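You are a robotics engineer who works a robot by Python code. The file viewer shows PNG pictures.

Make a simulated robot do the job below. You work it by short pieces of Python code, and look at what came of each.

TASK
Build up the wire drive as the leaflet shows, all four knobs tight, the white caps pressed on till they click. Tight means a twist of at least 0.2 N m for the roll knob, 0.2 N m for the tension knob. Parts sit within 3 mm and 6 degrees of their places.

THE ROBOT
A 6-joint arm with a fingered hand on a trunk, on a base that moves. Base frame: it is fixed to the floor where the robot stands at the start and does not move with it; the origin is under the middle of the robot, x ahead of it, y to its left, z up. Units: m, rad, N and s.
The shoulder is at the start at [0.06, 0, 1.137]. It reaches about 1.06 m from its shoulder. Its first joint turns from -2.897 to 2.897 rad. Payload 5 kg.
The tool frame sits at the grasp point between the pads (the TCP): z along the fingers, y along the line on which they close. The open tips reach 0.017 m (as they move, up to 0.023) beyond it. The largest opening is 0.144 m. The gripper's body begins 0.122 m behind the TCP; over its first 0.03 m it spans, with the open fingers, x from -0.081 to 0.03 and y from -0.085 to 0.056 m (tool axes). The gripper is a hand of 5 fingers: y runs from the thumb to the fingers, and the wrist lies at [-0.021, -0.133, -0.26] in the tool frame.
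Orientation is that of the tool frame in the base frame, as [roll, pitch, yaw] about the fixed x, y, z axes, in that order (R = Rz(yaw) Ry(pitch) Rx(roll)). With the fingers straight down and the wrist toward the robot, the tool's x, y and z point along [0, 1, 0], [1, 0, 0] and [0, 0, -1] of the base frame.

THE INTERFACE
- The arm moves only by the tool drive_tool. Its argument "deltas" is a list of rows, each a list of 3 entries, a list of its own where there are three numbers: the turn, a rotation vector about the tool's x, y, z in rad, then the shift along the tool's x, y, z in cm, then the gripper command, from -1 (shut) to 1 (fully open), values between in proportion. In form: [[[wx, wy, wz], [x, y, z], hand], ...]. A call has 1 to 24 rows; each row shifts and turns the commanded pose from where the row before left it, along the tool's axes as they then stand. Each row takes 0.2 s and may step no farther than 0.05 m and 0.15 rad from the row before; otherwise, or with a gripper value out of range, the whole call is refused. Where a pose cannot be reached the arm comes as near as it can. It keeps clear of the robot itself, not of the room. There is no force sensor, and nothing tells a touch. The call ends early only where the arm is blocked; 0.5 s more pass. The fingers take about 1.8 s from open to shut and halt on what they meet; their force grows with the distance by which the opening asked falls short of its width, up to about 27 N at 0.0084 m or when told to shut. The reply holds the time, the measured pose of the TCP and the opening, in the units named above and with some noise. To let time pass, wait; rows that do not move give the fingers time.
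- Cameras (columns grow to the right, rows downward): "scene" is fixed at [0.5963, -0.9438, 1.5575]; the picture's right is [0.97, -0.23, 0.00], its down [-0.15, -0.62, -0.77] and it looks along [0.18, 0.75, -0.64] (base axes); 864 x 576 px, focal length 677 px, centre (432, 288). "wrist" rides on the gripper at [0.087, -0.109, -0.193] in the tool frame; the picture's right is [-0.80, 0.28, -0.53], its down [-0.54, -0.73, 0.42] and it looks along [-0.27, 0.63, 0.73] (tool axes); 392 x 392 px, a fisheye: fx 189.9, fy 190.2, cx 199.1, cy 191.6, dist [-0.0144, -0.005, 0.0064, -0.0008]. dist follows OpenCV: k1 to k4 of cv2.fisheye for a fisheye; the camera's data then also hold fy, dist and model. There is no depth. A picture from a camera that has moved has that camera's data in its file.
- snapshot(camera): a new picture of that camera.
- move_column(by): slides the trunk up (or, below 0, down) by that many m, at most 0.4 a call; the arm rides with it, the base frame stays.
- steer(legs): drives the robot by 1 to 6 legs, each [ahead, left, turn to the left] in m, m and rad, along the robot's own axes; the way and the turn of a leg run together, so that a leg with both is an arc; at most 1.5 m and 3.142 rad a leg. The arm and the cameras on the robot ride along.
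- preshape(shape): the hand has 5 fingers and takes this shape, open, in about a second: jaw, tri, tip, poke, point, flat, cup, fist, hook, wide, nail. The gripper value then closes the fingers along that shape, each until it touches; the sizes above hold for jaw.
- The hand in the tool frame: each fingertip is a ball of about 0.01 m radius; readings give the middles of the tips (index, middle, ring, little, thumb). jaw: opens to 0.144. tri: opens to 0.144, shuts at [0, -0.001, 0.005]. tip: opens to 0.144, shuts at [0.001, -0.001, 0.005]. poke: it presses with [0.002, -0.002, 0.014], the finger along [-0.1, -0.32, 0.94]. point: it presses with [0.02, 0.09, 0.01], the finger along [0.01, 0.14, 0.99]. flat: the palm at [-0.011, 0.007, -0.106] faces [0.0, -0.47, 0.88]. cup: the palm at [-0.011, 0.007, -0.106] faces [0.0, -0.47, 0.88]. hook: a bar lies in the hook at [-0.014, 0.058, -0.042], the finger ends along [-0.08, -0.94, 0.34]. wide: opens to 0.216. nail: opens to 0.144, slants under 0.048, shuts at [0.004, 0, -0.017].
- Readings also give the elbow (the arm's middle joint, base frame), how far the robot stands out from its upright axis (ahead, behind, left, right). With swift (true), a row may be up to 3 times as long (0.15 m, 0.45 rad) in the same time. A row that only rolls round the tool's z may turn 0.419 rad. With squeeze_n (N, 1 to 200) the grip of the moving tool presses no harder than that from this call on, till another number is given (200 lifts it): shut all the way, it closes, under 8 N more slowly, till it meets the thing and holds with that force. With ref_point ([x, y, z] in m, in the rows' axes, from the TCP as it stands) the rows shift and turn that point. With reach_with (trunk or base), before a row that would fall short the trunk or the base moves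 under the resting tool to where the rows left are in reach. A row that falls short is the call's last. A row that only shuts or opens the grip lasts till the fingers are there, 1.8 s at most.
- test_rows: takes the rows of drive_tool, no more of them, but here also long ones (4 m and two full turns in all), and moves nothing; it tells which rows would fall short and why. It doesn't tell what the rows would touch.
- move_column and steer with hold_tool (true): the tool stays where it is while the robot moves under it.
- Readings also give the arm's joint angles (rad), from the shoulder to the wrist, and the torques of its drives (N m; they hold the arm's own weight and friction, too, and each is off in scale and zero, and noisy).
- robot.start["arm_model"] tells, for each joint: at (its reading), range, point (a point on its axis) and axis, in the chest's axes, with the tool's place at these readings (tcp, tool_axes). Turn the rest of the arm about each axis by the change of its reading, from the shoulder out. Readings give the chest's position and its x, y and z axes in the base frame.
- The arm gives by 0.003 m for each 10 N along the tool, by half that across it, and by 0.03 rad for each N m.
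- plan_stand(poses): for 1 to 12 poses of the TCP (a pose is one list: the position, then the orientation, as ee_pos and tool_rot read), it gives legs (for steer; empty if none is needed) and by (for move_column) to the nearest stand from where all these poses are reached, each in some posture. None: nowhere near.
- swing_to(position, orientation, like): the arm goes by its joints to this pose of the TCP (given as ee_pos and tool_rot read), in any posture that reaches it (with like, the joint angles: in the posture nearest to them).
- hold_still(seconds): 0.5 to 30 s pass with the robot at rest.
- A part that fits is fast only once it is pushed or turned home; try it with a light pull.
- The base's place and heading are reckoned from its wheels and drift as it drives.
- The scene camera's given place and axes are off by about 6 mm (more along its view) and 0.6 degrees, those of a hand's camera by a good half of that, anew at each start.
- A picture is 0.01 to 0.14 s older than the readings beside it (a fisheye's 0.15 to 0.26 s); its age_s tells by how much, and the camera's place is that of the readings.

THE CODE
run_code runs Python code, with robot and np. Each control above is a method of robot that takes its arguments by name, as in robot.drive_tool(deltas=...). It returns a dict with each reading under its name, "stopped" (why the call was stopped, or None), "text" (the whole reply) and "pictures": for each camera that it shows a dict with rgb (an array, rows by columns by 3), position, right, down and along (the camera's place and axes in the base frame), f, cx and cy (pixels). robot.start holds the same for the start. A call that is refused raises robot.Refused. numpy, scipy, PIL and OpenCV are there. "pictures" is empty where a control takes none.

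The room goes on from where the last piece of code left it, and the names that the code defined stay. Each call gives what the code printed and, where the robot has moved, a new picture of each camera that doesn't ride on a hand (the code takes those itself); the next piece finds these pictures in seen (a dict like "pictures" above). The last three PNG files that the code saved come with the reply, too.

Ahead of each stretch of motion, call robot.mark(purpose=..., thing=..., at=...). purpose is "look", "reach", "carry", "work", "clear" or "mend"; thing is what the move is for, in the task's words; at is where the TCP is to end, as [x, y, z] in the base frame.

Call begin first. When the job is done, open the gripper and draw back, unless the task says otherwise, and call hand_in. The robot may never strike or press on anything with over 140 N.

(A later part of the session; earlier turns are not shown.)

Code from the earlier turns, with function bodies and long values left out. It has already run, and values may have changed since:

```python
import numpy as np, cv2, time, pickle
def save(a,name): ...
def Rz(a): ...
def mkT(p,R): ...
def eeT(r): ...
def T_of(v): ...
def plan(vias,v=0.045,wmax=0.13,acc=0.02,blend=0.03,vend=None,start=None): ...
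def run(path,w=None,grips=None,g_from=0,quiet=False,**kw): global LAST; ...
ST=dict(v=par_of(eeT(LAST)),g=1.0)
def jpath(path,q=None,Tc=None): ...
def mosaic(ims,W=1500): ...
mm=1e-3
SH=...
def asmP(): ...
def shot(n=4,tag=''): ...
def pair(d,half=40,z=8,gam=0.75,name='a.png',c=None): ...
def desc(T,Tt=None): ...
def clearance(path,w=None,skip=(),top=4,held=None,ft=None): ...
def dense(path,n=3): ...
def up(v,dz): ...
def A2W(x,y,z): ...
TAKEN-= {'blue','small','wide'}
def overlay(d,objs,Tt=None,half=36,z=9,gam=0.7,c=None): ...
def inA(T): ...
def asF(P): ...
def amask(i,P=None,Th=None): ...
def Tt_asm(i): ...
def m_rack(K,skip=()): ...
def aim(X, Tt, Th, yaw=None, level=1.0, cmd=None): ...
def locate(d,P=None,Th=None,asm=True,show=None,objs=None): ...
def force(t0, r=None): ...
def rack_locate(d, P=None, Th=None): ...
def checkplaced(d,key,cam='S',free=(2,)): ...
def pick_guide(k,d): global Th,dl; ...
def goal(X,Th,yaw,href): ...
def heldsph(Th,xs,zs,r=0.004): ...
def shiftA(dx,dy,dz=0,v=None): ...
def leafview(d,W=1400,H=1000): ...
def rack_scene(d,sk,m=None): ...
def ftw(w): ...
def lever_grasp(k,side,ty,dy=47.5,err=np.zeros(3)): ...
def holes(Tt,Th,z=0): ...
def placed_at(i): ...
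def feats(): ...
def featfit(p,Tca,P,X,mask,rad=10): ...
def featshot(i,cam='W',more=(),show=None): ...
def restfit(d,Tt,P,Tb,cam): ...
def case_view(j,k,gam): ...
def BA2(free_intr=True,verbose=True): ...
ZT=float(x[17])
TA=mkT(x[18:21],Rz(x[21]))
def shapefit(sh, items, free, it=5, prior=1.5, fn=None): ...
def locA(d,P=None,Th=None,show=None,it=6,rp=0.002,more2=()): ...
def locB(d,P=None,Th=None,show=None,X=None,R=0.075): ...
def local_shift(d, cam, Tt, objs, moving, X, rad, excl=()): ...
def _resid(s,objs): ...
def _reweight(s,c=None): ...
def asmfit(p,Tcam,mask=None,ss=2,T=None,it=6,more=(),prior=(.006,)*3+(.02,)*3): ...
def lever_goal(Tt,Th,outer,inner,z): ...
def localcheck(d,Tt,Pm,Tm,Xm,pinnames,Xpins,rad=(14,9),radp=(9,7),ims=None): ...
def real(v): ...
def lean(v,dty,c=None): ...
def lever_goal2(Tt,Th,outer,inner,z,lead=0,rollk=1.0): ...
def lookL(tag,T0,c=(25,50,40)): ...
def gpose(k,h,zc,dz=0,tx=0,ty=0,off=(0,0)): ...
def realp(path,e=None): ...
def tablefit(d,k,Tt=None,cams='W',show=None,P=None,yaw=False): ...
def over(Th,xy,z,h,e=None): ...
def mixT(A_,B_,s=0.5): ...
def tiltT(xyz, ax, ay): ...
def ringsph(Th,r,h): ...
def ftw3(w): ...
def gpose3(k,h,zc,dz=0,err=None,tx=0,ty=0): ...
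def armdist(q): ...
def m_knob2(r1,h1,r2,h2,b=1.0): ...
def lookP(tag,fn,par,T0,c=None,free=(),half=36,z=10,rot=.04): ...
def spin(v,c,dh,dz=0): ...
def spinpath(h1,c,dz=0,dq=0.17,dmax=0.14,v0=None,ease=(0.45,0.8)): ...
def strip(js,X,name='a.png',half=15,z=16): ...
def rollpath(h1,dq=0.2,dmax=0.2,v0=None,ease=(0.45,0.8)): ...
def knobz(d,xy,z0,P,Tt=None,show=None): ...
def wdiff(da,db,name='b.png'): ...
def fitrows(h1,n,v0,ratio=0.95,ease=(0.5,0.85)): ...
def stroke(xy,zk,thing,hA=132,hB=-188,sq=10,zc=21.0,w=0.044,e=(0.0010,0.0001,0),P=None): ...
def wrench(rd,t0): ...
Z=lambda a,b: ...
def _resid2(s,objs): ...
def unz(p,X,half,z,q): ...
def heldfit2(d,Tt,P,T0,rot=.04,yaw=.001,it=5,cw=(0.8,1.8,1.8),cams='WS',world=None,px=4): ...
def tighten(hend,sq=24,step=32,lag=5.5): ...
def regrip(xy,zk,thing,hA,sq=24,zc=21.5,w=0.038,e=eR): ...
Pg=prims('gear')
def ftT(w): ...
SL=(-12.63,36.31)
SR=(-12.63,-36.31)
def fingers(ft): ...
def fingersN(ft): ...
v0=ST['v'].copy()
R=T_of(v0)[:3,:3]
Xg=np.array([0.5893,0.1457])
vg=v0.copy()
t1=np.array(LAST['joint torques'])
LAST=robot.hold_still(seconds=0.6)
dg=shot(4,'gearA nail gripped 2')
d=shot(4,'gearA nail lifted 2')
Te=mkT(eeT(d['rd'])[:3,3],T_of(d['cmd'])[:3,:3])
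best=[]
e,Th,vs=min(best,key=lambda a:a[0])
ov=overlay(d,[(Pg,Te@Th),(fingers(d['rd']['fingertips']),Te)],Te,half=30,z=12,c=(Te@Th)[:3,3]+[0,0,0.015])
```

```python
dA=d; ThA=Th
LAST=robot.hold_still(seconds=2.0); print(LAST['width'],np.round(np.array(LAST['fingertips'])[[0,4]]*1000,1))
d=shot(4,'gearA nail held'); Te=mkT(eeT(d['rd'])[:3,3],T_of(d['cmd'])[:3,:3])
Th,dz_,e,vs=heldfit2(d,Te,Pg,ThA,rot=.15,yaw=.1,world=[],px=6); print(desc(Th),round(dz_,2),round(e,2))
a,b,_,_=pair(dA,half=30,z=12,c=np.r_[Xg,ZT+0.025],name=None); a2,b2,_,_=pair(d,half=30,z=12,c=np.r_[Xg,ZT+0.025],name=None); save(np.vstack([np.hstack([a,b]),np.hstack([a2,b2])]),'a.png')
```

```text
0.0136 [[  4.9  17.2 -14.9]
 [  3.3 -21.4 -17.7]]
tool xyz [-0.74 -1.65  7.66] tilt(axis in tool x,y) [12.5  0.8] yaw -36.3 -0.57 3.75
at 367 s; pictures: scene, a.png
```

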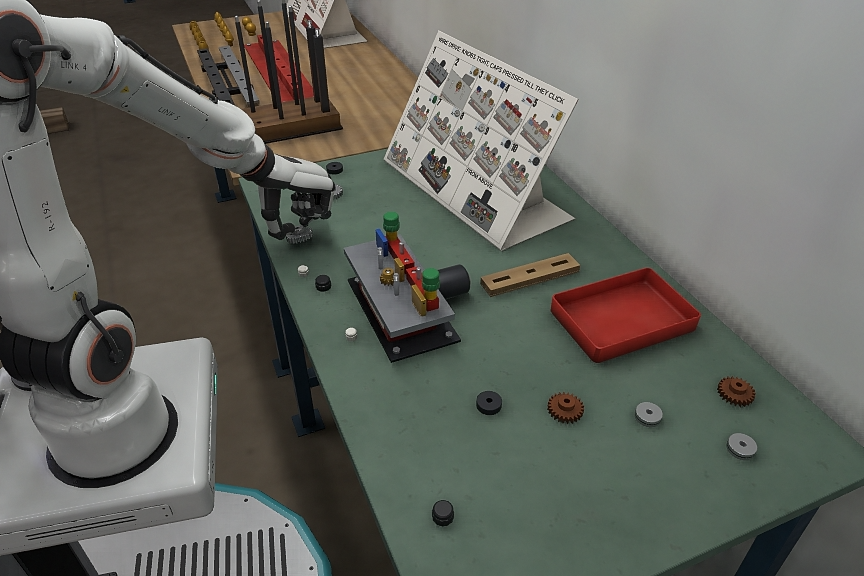

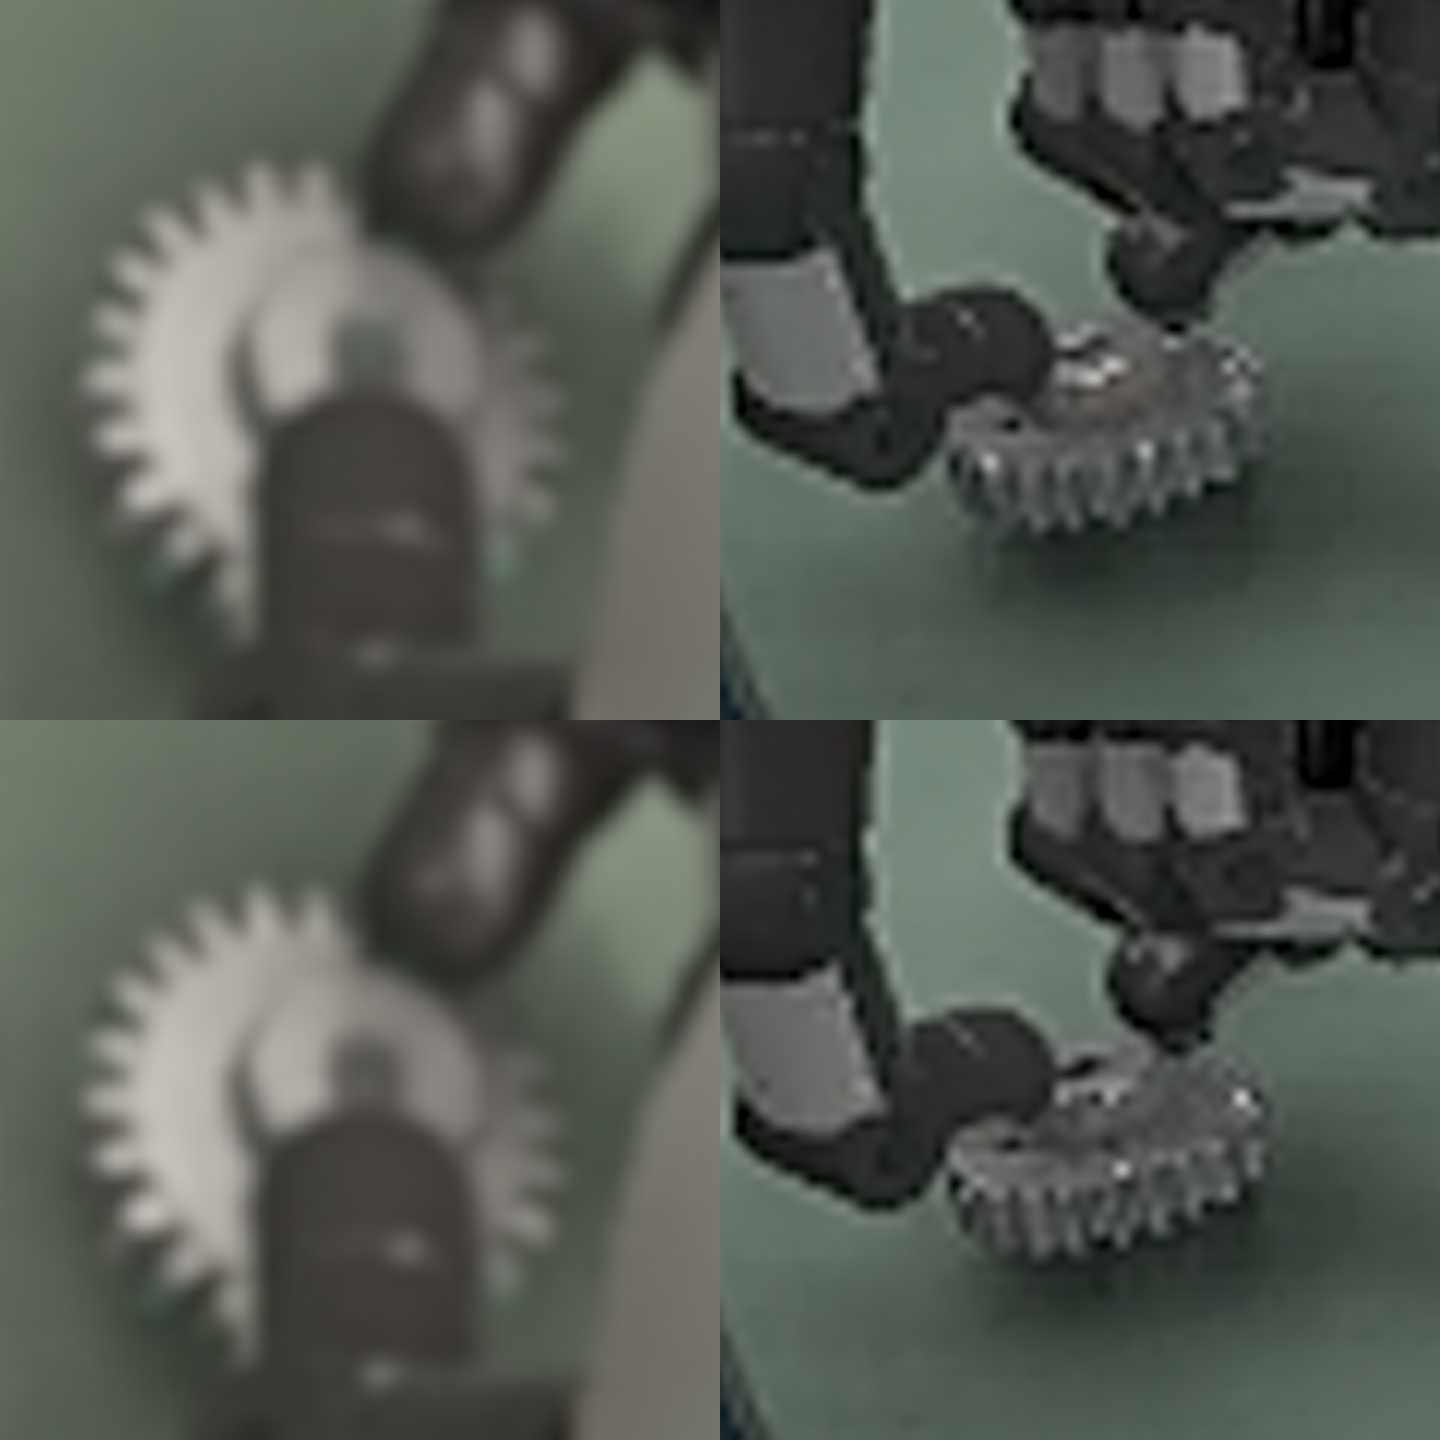

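```python
Th=mixT(Th,ThA); TAKEN.add('gearA'); print(desc(Th))
ftN=np.array(dA['rd']['fingertips'])
def ftn(dw): 
    f=ftN.copy(); f[0,1]+=dw/2; f[4,1]-=dw/2; return f
def gpos(xy,z,yaw,Th,h): return goal(A2W(xy[0],xy[1],z),Th,yaw,h)
for xy in (SL,SR):
  for yw in (13.1,-1.9,-16.9,-46.9,-61.9):
    for z in (12,5):
        v=gpos(xy,z,yw,Th,yw+36); print(xy[1],yw,z,np.round(np.degrees(v[3:]),1),clearance([v],ft=ftn(0),top=2,skip=('_sL','_sR')),clearance([v],ft=ftn(0.008),top=1,skip=('_sL','_sR')))
```

```text
tool xyz [-0.77 -1.48  7.79] tilt(axis in tool x,y) [12.4  0.6] yaw -36.2
36.31 13.1 12 [50.  -0.6 12.5] [('gknobLk1', -10.6, 'F_i2', 0), ('gknobLk2', -10.1, 'F_i2', 0)] [('gknobLk1', -10.3, 'F_i1', 0)]
36.31 13.1 5 [50.  -0.6 12.5] [('gknobLk1', -11.3, 'F_i2', 0), ('gknobLk2', -9.0, 'F_i2', 0)] [('gknobLk1', -9.7, 'F_i1', 0)]
36.31 -1.9 12 [35.  -0.6 12.5] [('_levLlpin', 1.5, 'F_i1', 0), ('gknobLk1', 4.5, 'F_i2', 0)] [('_levLlpin', 2.3, 'F_i0', 0)]
36.31 -1.9 5 [35.  -0.6 12.5] [('_levLlpin', 1.1, 'F_c', 0), ('gknobLk1', 4.5, 'F_i2', 0)] [('_levLlpin', 1.1, 'F_c', 0)]
36.31 -16.9 12 [20.  -0.6 12.5] [('_levLlpin', -7.0, 'F_i1', 0), ('_tsL', 4.8, 'F_i0', 0)] [('_levLlpin', -6.9, 'F_i0', 0)]
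36.31 -16.9 5 [20.  -0.6 12.5] [('_levLlpin', -8.5, 'F_i1', 0), ('levLlev', 4.4, 'F_i0', 0)] [('_levLlpin', -7.3, 'F_i0', 0)]
36.31 -46.9 12 [-10.   -0.6  12.5] [('_levLlpin', 2.0, 'F_i1', 0), ('_tsL', 4.8, 'F_i0', 0)] [('_levLlpin', 2.6, 'F_i0', 0)]
36.31 -46.9 5 [-10.   -0.6  12.5] [('_levLlpin', 1.8, 'F_i1', 0), ('levLlev', 4.7, 'F_i0', 0)] [('_levLlpin', 2.6, 'F_i0', 0)]
36.31 -61.9 12 [-25.   -0.6  12.5] [('smallg', 1.4, 'F_i0', 0), ('_tsL', 4.8, 'F_i0', 0)] [('smallg', 0.7, 'F_i0', 0)]
36.31 -61.9 5 [-25.   -0.6  12.5] [('smallg', -3.0, 'F_i0', 0), ('_tsR', 1.6, 'F_c', 0)] [('smallg', -2.7, 'F_i0', 0)]
-36.31 13.1 12 [50.  -0.6 12.5] [('gknobRk3', -9.7, 'F_c', 0), ('gknobRk2', -9.2, 'F_c', 0)] [('gknobRk3', -9.7, 'F_c', 0)]
-36.31 13.1 5 [50.  -0.6 12.5] [('gknobRk2', -13.0, 'F_c', 0), ('gknobRk3', -9.9, 'F_c', 0)] [('gknobRk2', -13.0, 'F_c', 0)]
-36.31 -1.9 12 [35.  -0.6 12.5] [('gknobRk2', -12.0, 'F_c', 0), ('gknobRk3', -10.7, 'F_c', 0)] [('gknobRk2', -12.0, 'F_c', 0)]
-36.31 -1.9 5 [35.  -0.6 12.5] [('gknobRk2', -12.7, 'F_c', 0), ('gknobRk1', -8.9, 'F_c', 0)] [('gknobRk2', -12.7, 'F_c', 0)]
-36.31 -16.9 12 [20.  -0.6 12.5] [('gknobRk2', -16.4, 'F_c', 0), ('gknobRk3', -9.7, 'F_c', 0)] [('gknobRk2', -16.4, 'F_c', 0)]
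-36.31 -16.9 5 [20.  -0.6 12.5] [('gknobRk2', -11.7, 'F_c', 0), ('gknobRk1', -11.3, 'F_c', 0)] [('gknobRk2', -11.7, 'F_c', 0)]
-36.31 -46.9 12 [-10.   -0.6  12.5] [('gknobRk2', -15.5, 'F_c', 0), ('gknobRk3', -10.6, 'F_c', 0)] [('gknobRk2', -15.5, 'F_c', 0)]
-36.31 -46.9 5 [-10.   -0.6  12.5] [('gknobRk2', -16.6, 'F_c', 0), ('gknobRk1', -11.1, 'F_c', 0)] [('gknobRk2', -16.6, 'F_c', 0)]
-36.31 -61.9 12 [-25.   -0.6  12.5] [('gknobRk2', -13.9, 'F_c', 0), ('gknobRk3', -10.6, 'F_c', 0)] [('gknobRk2', -13.9, 'F_c', 0)]
-36.31 -61.9 5 [-25.   -0.6  12.5] [('gknobRk2', -13.4, 'F_c', 0), ('gknobRk1', -11.1, 'F_c', 0)] [('gknobRk2', -13.4, 'F_c', 0)]
at 367 s; pictures: none, as the robot has not moved
```

```python
v0=ST['v'].copy()
ve=gpos(SL,45,-1.6,Th,35); ve[:3]-=np.array([0.0008,-0.0007,0.0005])
def mid(p,s): 
    o=v0+(ve-v0)*s; o[:3]=p; return o
vias=[mid(v0[:3]+[0.003,-0.008,0.04],0.3),mid([0.628,0.062,0.925],0.75),mid(A2W(-42,48,62),1),ve]
path=plan(vias,v=0.03,acc=0.012)
print(len(path),jpath(path)[:,7].min()); cl=clearance(realp(dense(path))[3:],ft=ftN,held=ringsph(Th,25.7,9.5),top=5); print(cl)
if min(c[1] for c in cl)>4:
    robot.mark(purpose='carry',thing='grey gear',at=ve[:3].tolist())
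    run(path,w=0,squeeze_n=12); print(np.round(np.array(LAST['fingertips'])[[0,4]]*1000,1))
    d,Tt,Th1=lookP('gearA over shaft 2',*SH['gear'],Th,half=36,z=10)
```

```text
13 1.0
[('_tsL', 10.3, 'held', 31), ('gknobLk3', 10.4, 'F_i1', 32), ('gknobLk2', 10.9, 'F_i1', 32), ('_levLlpin', 11.5, 'held', 36), ('table', 11.8, 'held', 0)]
t=370.4 pos=[ 0.7177 -0.0626  0.9246] h=35.6 tilt=(-0.49,12.43) err_mm=[ 3.3  0.1 -0.3] err_h=0.26 w=0.0136 idx=[ 0.004  0.017 -0.016] th=[ 0.0033 -0.0214 -0.0177] stop=None
[[  4.   17.  -16. ]
 [  3.3 -21.4 -17.7]]
vs cmd (mm,mrad): vis [ 2.1 -0.3 -1.8  4.2  1.3  1. ] ee [ 3.3  0.1 -0.3  4.6  2.  -0.7] cam [ 1.6  0.1  0.4  3.5  0.4 -1.8]
inner shift [-0.09 -0.18] tool moves by [-0.01 -0.2  -0.03] n 1165
tool xyz [-0.22 -2.82  6.21] tilt(axis in tool x,y) [13.2  0.5] yaw -36.2 e 4.81
asm xyz [-12.64  35.85  44.29] tilt [-0.37  0.75] yaw -11.49
at 370 s; pictures: scene, b.png
```

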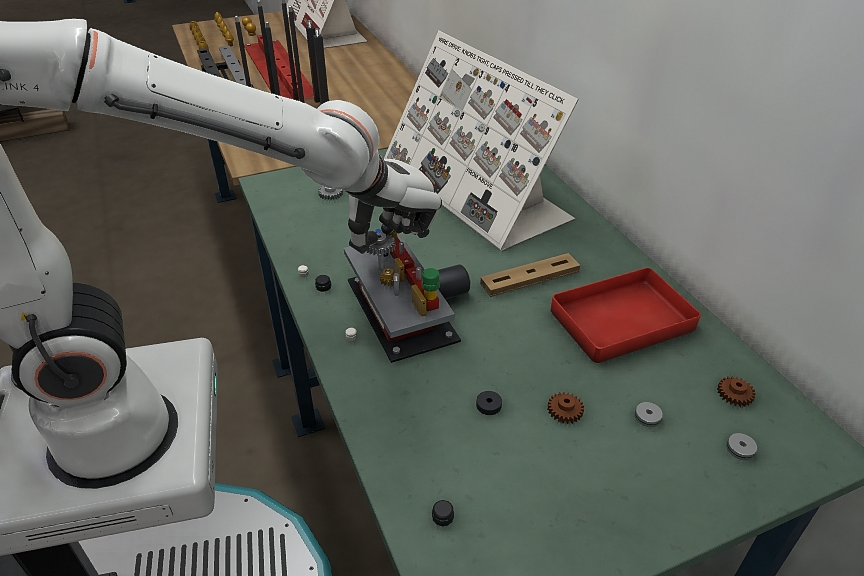

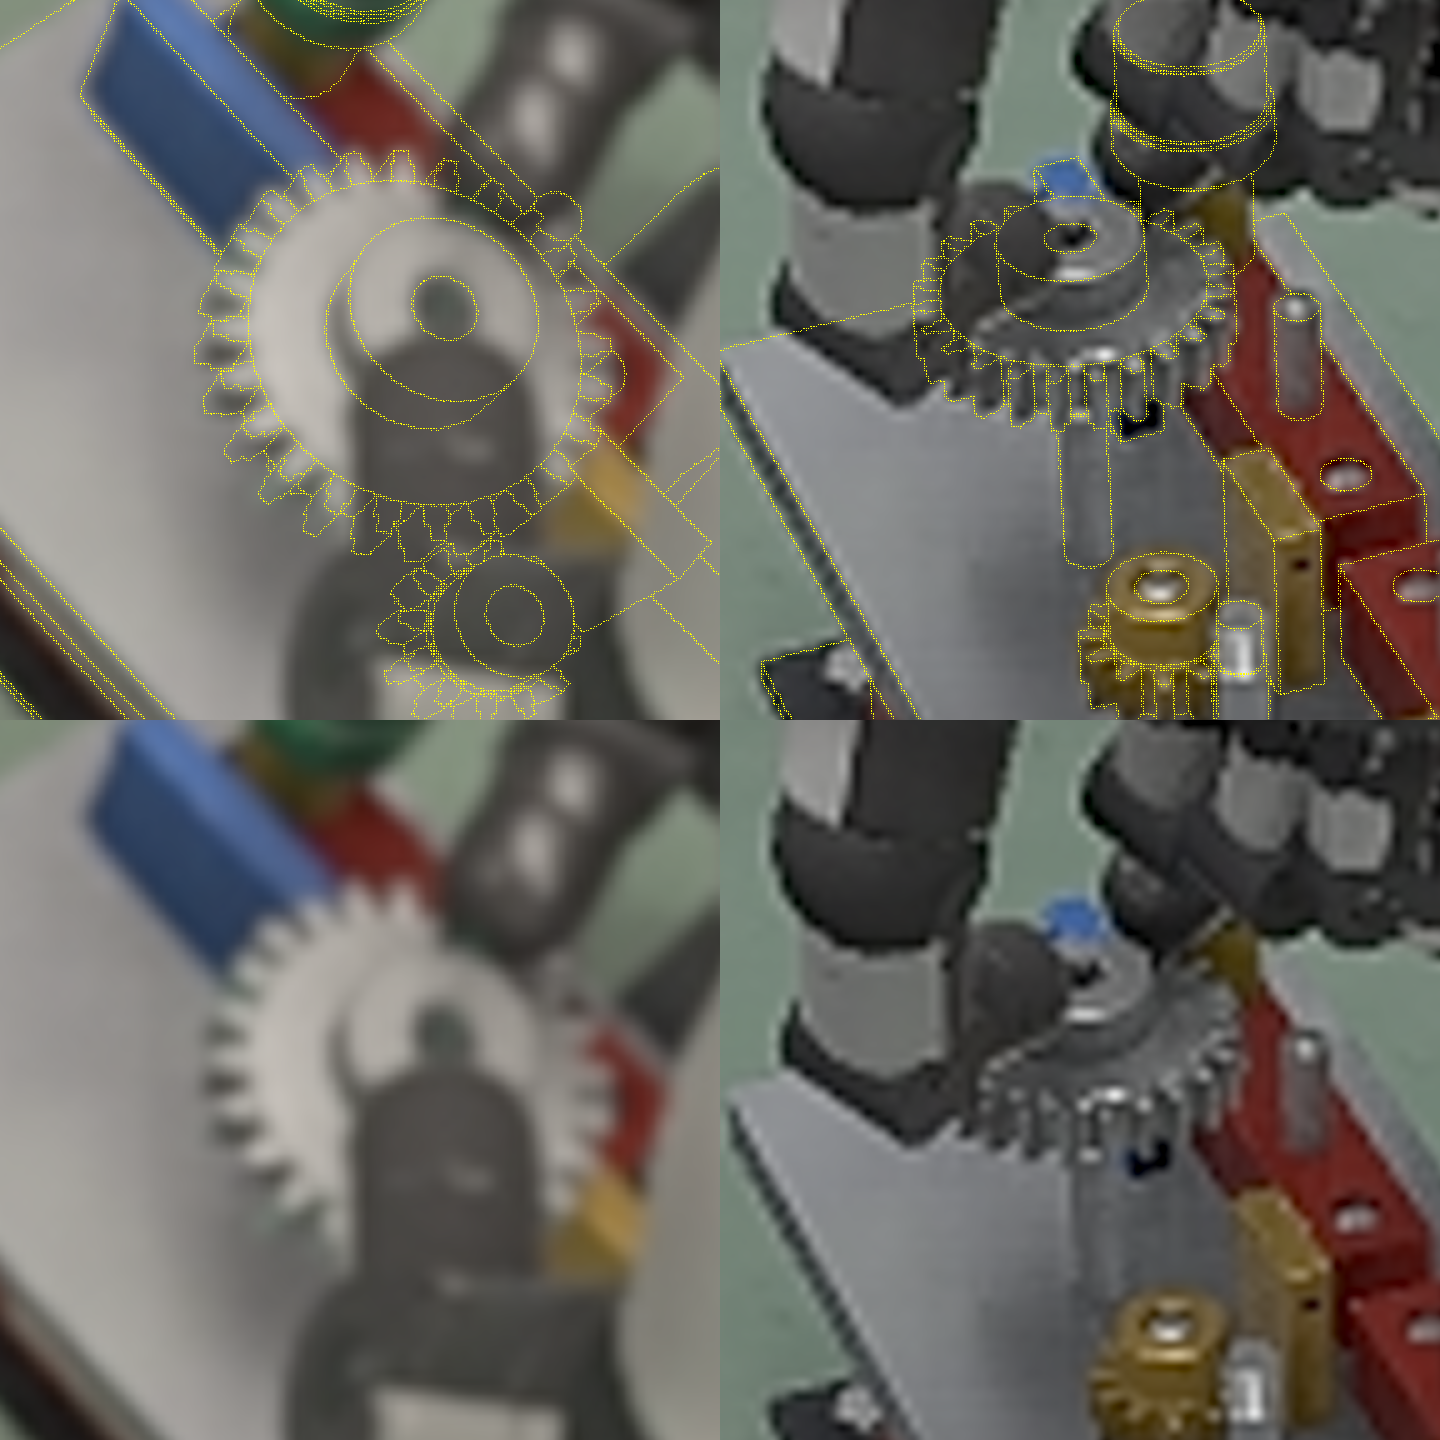

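```python
Th2,dz_,e,vs=heldfit2(d,Tt,Pg,Th1,yaw=.05); print(desc(Th2),round(dz_,2),round(e,2)); print(inA(Tt@Th2))
save(mosaic([v.show(4) for v in vs]),'a.png')
d_b=shot(6,'gearA over shaft 2b'); Tt_b=locB(d_b,Pg,Th1); Th3,dz_,e,vs=heldfit2(d_b,Tt_b,Pg,Th1,yaw=.05); print(desc(Th3),round(dz_,2),round(e,2)); print(inA(Tt_b@Th3))
```

```text
tool xyz [-0.11 -2.91  6.12] tilt(axis in tool x,y) [12.9  0.6] yaw -36.3 -0.05 3.94
asm xyz [-12.76  35.9   44.41] tilt [-0.14  0.47] yaw -11.52
vs cmd (mm,mrad): vis [ 2.1 -0.3 -1.8  4.1  1.2  0.8] ee [ 3.3  0.1 -0.3  4.6  2.  -0.7] cam [ 1.6  0.1  0.4  3.5  0.4 -1.8]
inner shift [-0.09 -0.2 ] tool moves by [-0.01 -0.21 -0.04] n 1164
tool xyz [-0.12 -2.86  6.13] tilt(axis in tool x,y) [12.8  0.5] yaw -36.3 -0.14 3.91
asm xyz [-12.72  35.9   44.37] tilt [-0.23  0.36] yaw -11.59
at 370 s; pictures: a.png
```

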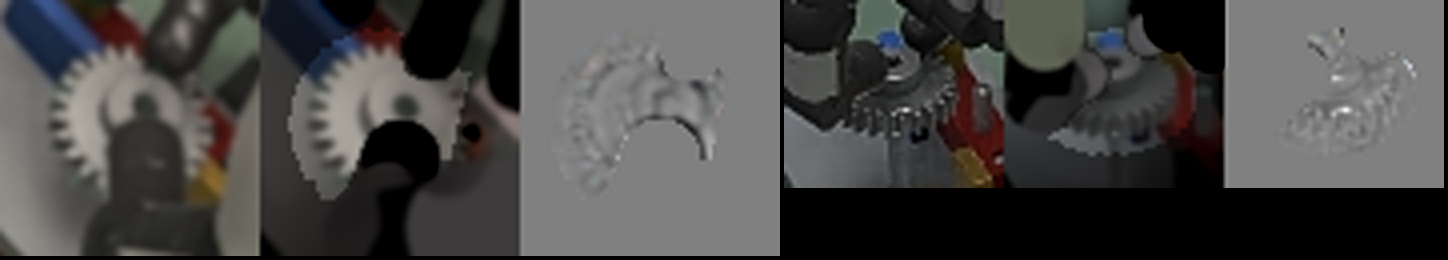

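```python
Th=mixT(Th2,Th3)
def lookG(tag,P,T0,c=None,half=36,z=10,yaw=.05,rot=.04):
    d=shot(5,tag); Tt=locB(d,P,T0); Th,dz_,e,vs=heldfit2(d,Tt,P,T0,yaw=yaw,rot=rot); print(desc(Th),'dz %.2f e %.2f'%(dz_,e)); print(inA(Tt@Th))
    c=(Tt@Th)[:3,3]+[0,0,0.004] if c is None else c
    o=overlay(d,[(P,Tt@Th),(asmP(),TA)],Tt,half=half,z=z,c=c); a,b,_,_=pair(d,half=half,z=z,c=c,name=None)
    save(np.vstack([np.hstack(o),np.hstack([a,b])]),'b.png'); return d,Tt,Th
v1=shiftA(0.1,0.4,-3.0)
robot.mark(purpose='carry',thing='grey gear',at=up(v1,-0.036)[:3].tolist())
run([v1],w=0,squeeze_n=12); t1=np.array(LAST['joint torques'])
d,Tt,Th1=lookG('gearA at shaft',Pg,Th)
```

```text
t=371.0 pos=[ 0.7153 -0.063   0.9225] h=35.6 tilt=(-0.49,12.43) err_mm=[ 0.9 -0.7  0.6] err_h=0.26 w=0.0136 idx=[ 0.004  0.017 -0.016] th=[ 0.0033 -0.0214 -0.0177] stop=None
vs cmd (mm,mrad): vis [ 2.  -0.1 -0.6  3.2  0.4  0.1] ee [ 0.9 -0.7  0.6  4.6  2.  -0.7] cam [ 0.6  0.4 -0.1  0.6  0.8 -2.3]
inner shift [ 0.01 -0.11] tool moves by [-0.06 -0.09 -0.04] n 1177
tool xyz [-0.05 -3.5   5.96] tilt(axis in tool x,y) [13.4  1. ] yaw -36.6 dz 0.77 e 3.73
asm xyz [-13.32  36.4   42.76] tilt [-0.08  1.14] yaw -11.85
at 371 s; pictures: scene, b.png
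```

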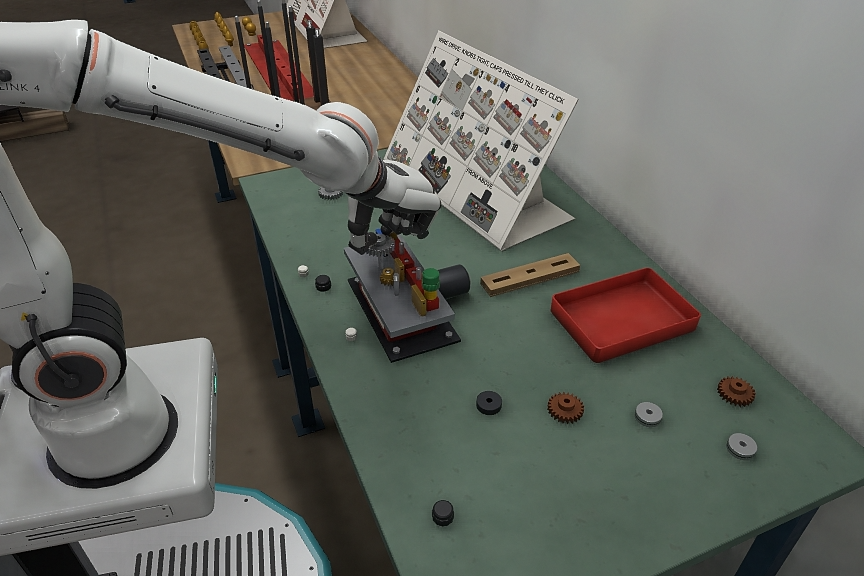

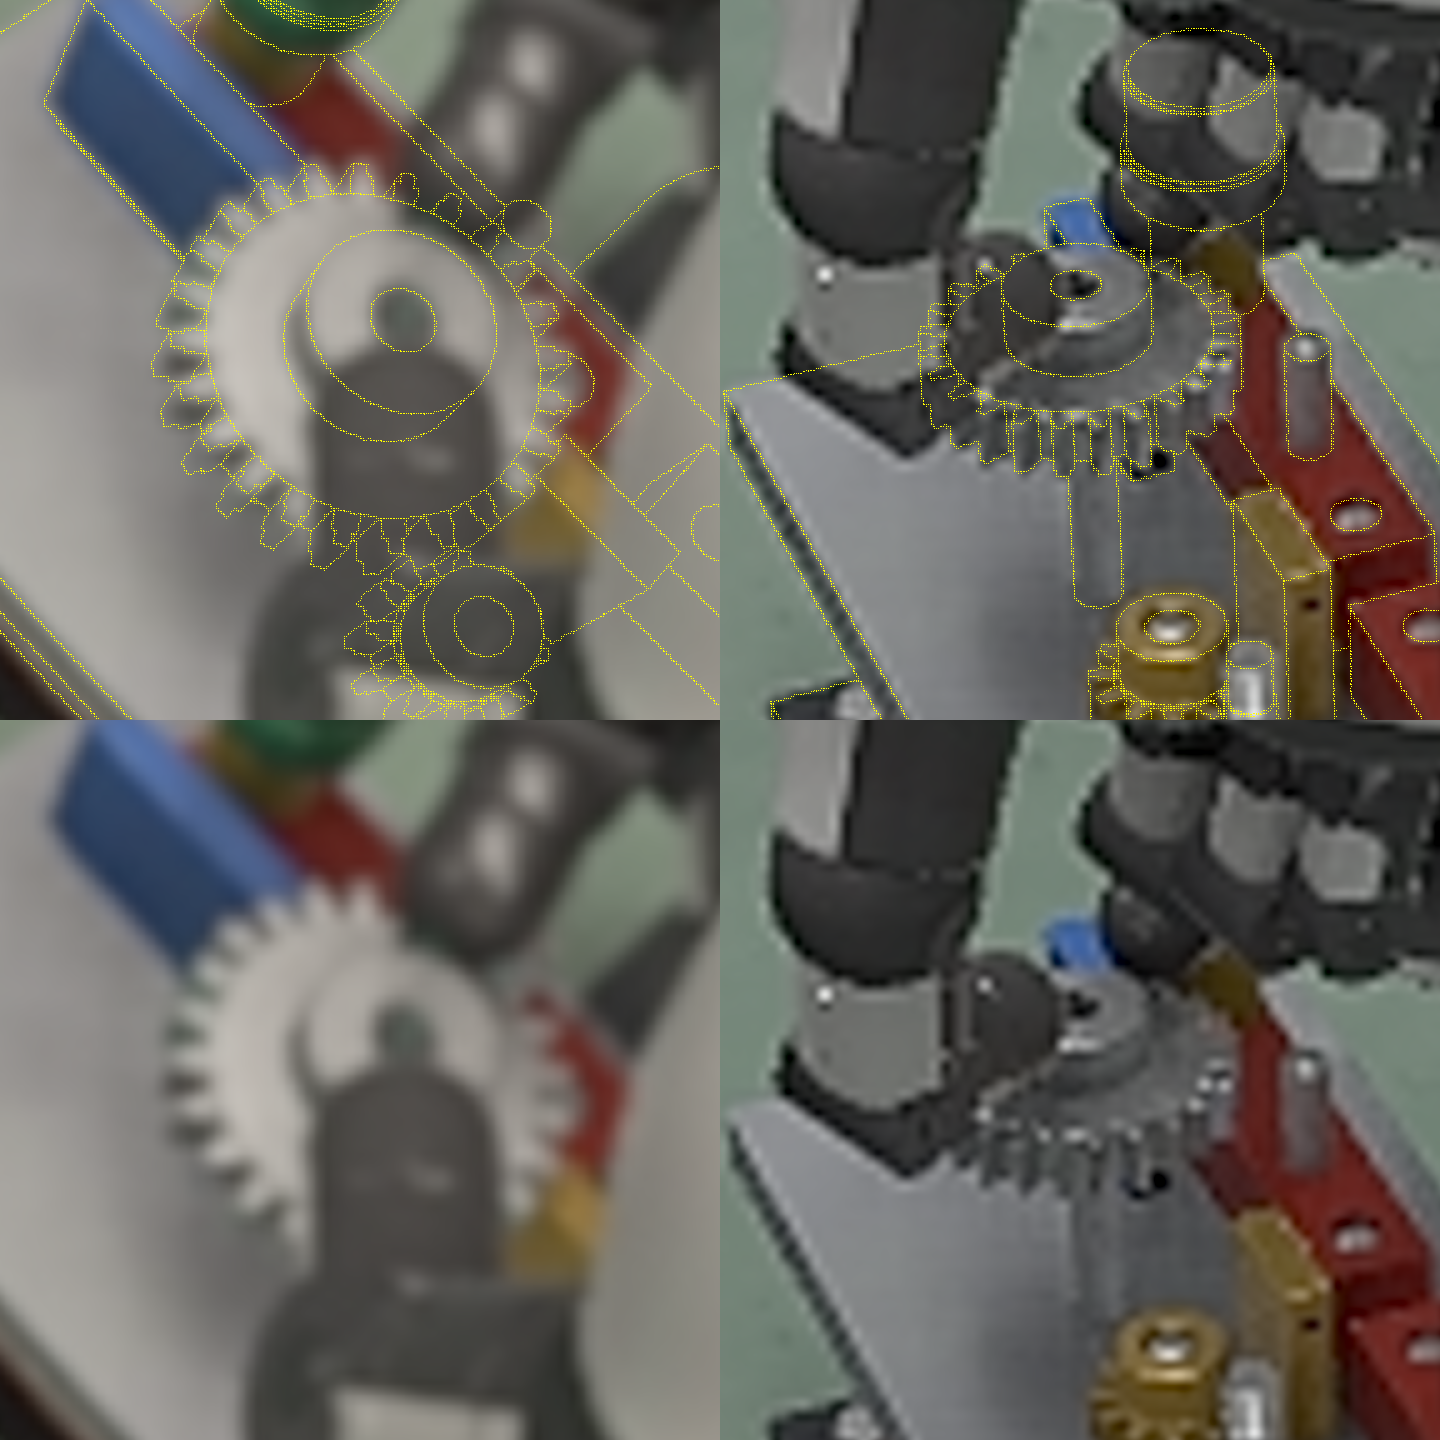

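```python
Th=mixT(Th,Th1)
v1=shiftA(0.3,-0.15,-2.5); v2=up(v1,-0.004)
run([v1,v2],w=0,squeeze_n=12); print(force(t1))
d,Tt,Th1=lookG('gearA on thread',Pg,Th)
```

```text
t=372.0 pos=[ 0.7157 -0.0619  0.9155] h=35.6 tilt=(-0.55,12.43) err_mm=[1.  0.5 0.1] err_h=0.26 w=0.0136 idx=[ 0.004  0.017 -0.016] th=[ 0.0033 -0.0214 -0.0177] stop=None
[ 0.5  0.5 -0.5]
vs cmd (mm,mrad): vis [ 2.1  0.3 -1.3  3.4  1.4  0. ] ee [ 1.   0.5  0.1  4.6  1.  -0.7] cam [ 0.5  0.6  1.2  1.7  0.3 -1.7]
inner shift [-0.14 -0.09] tool moves by [ 0.07 -0.15  0.01] n 1254
tool xyz [-0.17 -3.48  5.65] tilt(axis in tool x,y) [14.3  0.9] yaw -36.4 dz 0.62 e 4.00
asm xyz [-12.59  36.4   35.94] tilt [-0.49  1.99] yaw -11.80
at 372 s; pictures: scene, b.png
```

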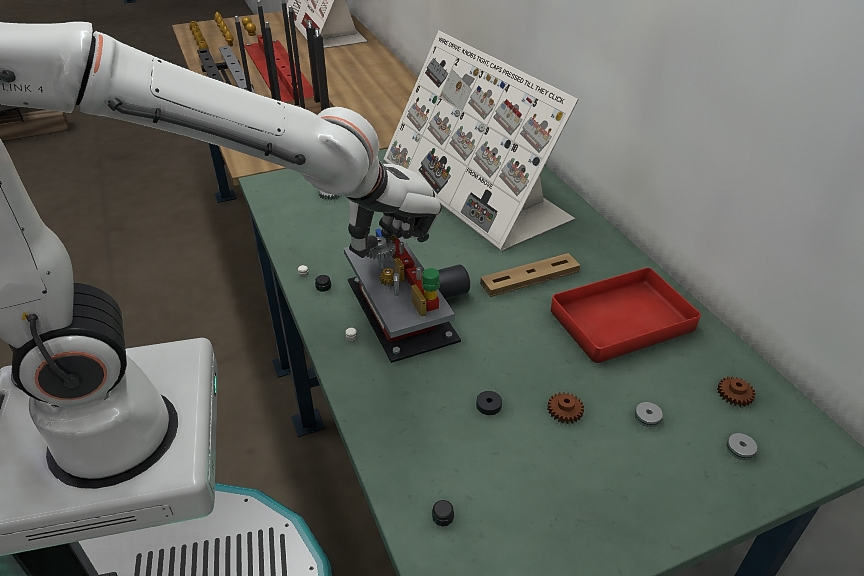

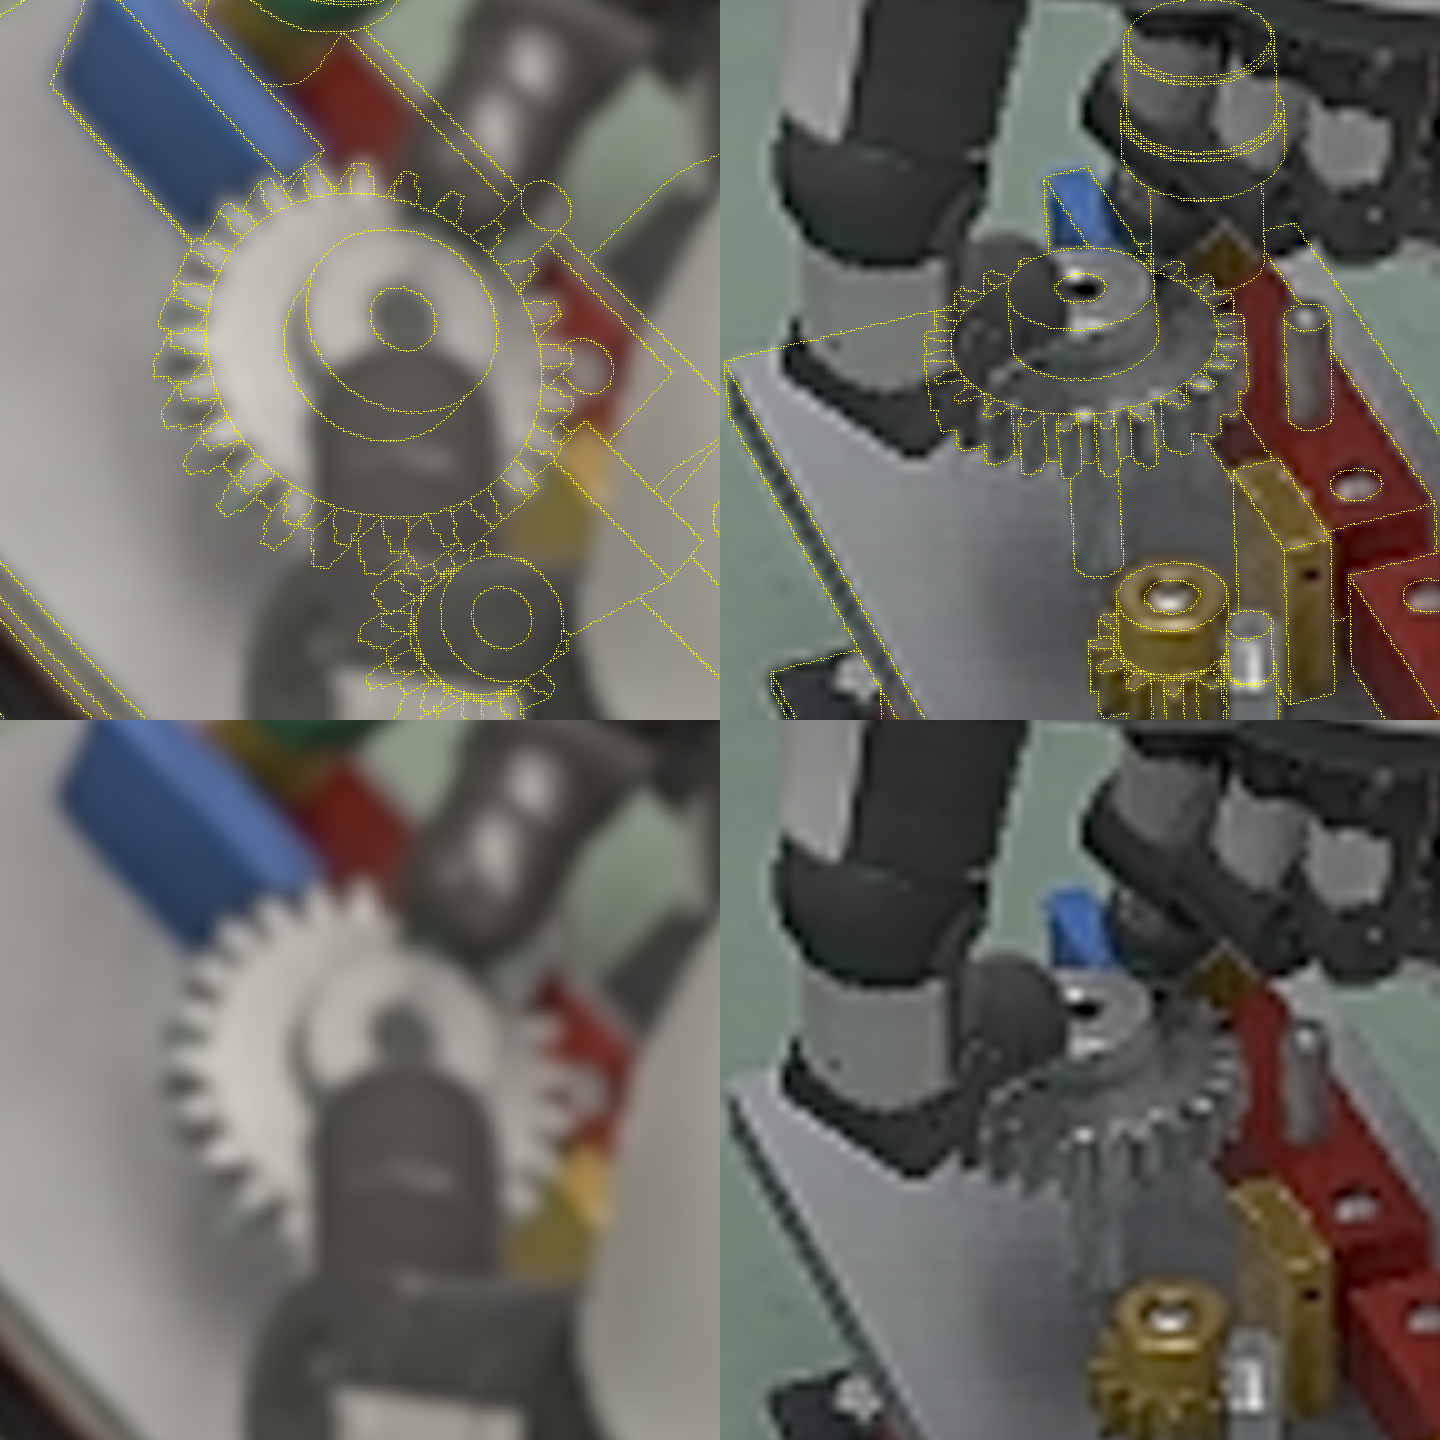

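```python
Th=mixT(Th,Th1,0.35); B=Tt@Th; print(inA(B))
v1=aim(A2W(SL[0],SL[1],32.5),Tt,Th,yaw=-1.7); v2=up(v1,-0.0025); v3=up(v1,-0.005)
print(np.round((v1-ST['v'])[:3]*1000,2),np.round(np.degrees((v1-ST['v'])[3:]),2))
run([v1,v2,v3],w=0,squeeze_n=12); print(force(t1))
d,Tt,Th1=lookG('gearA past shoulder',Pg,Th)
```

```text
asm xyz [-12.46  36.58  35.7 ] tilt [-0.25  1.23] yaw -11.74
[-0.06 -0.44 -3.2 ] [ 0.06 -0.31  1.21]
t=373.1 pos=[ 0.7144 -0.0629  0.9076] h=35.4 tilt=(-0.89,13.81) err_mm=[-0.3 -0.1  0.4] err_h=0.03 w=0.0136 idx=[ 0.004  0.017 -0.016] th=[ 0.0033 -0.0214 -0.0177] stop=None
[ 3.4  0.5 -1. ]
vs cmd (mm,mrad): vis [ 1.2  0.2 -1.   1.8  1.9  0.4] ee [-0.3 -0.1  0.4  0.5  0.4  2.1] cam [ 0.2 -0.3  0.7  0.1 -1.9  2.8]
inner shift [-0.12 -0.05] tool moves by [ 0.08 -0.11  0.02] n 1340
tool xyz [-0.74 -2.44  6.42] tilt(axis in tool x,y) [14.3 -0. ] yaw -36.1 dz -0.10 e 3.97
asm xyz [-12.56  36.28  27.14] tilt [-1.04  0.29] yaw -11.71
at 373 s; pictures: scene, b.png
```

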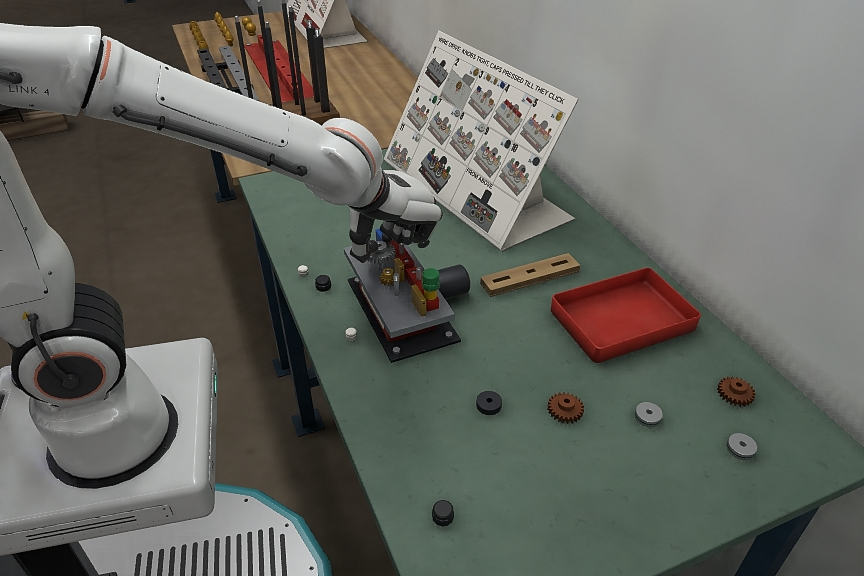

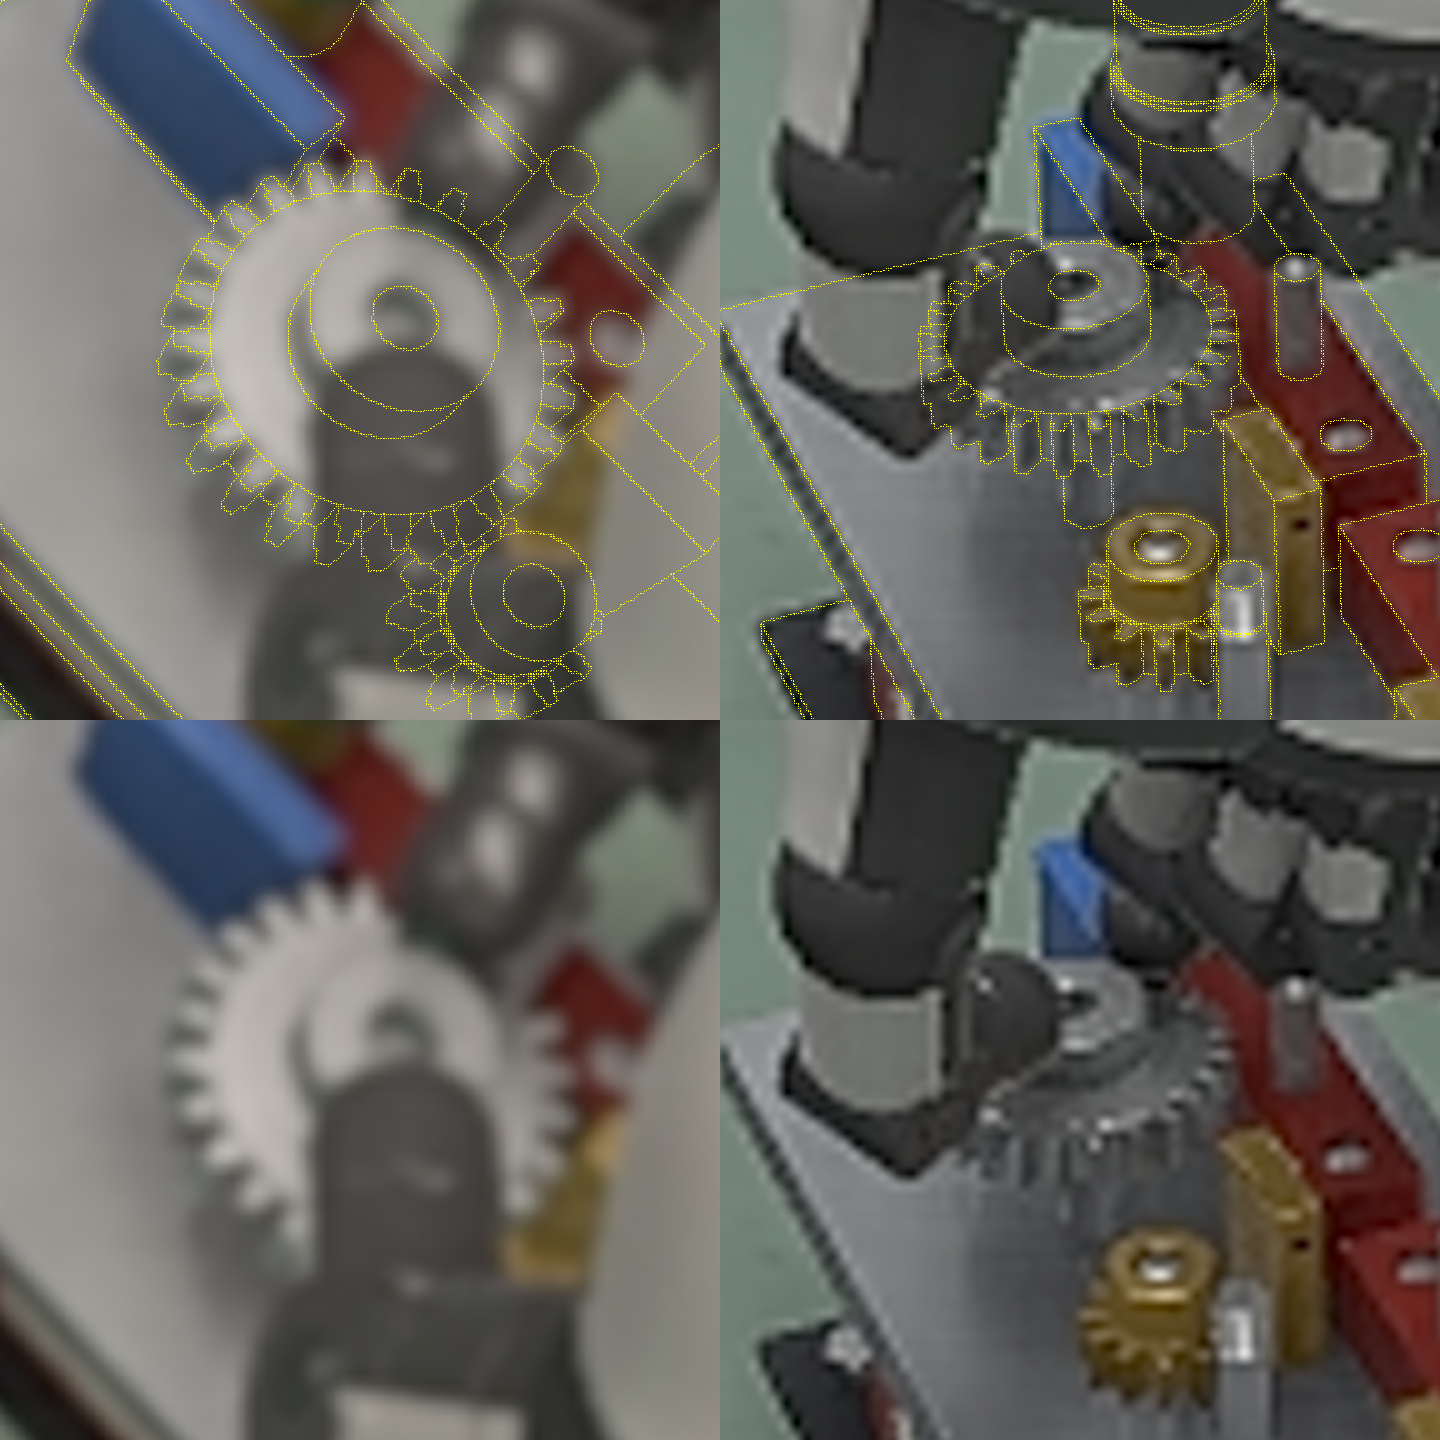

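```python
Th=mixT(Th,Th1,0.5)
v1=aim(A2W(SL[0],SL[1],12.0),Tt,Th,yaw=-1.7,level=0.6); v0=ST['v'].copy()
pp=[v0+(v1-v0)*s for s in (0.3,0.7,1)]
print(clearance(realp(dense(pp+[up(v1,-0.006)]),(0.001,0.0002,-0.001)),ft=ftN,top=3,skip=('_sL',)))
run(pp,w=0,squeeze_n=12); print(force(t1))
d,Tt,Th1=lookG('gearA over pinion',Pg,Th)
print(checkplaced(d,'pin','S',free=(5,))[0])
```

```text
[('_levLlpin', 0.2, 'F_c', 12), ('levLlev', 3.8, 'F_i0', 12), ('gknobLk1', 4.7, 'F_i1', 6)]
t=374.0 pos=[ 0.717  -0.0623  0.8914] h=35.5 tilt=(-0.78,13.92) err_mm=[ 1.9  0.4 -0.4] err_h=0.12 w=0.0136 idx=[ 0.004  0.017 -0.016] th=[ 0.0033 -0.0214 -0.0177] stop=None
[ 1.4  0.2 -0.4]
vs cmd (mm,mrad): vis [ 1.5  0.5 -0.2  1.6  2.3  0.1] ee [ 1.9  0.4 -0.4  2.1 -1.8  0.5] cam [ 0.4  0.7 -0.7  3.1 -4.2 -1.4]
inner shift [-0.07  0.02] tool moves by [ 0.06 -0.02  0.03] n 1540
tool xyz [-1.23 -2.66  7.41] tilt(axis in tool x,y) [15.8  0.2] yaw -36.0 dz 1.51 e 4.38
asm xyz [-11.88  36.29  11.48] tilt [-1.22  1.76] yaw -11.81
[13.04]
at 374 s; pictures: scene, b.png
```

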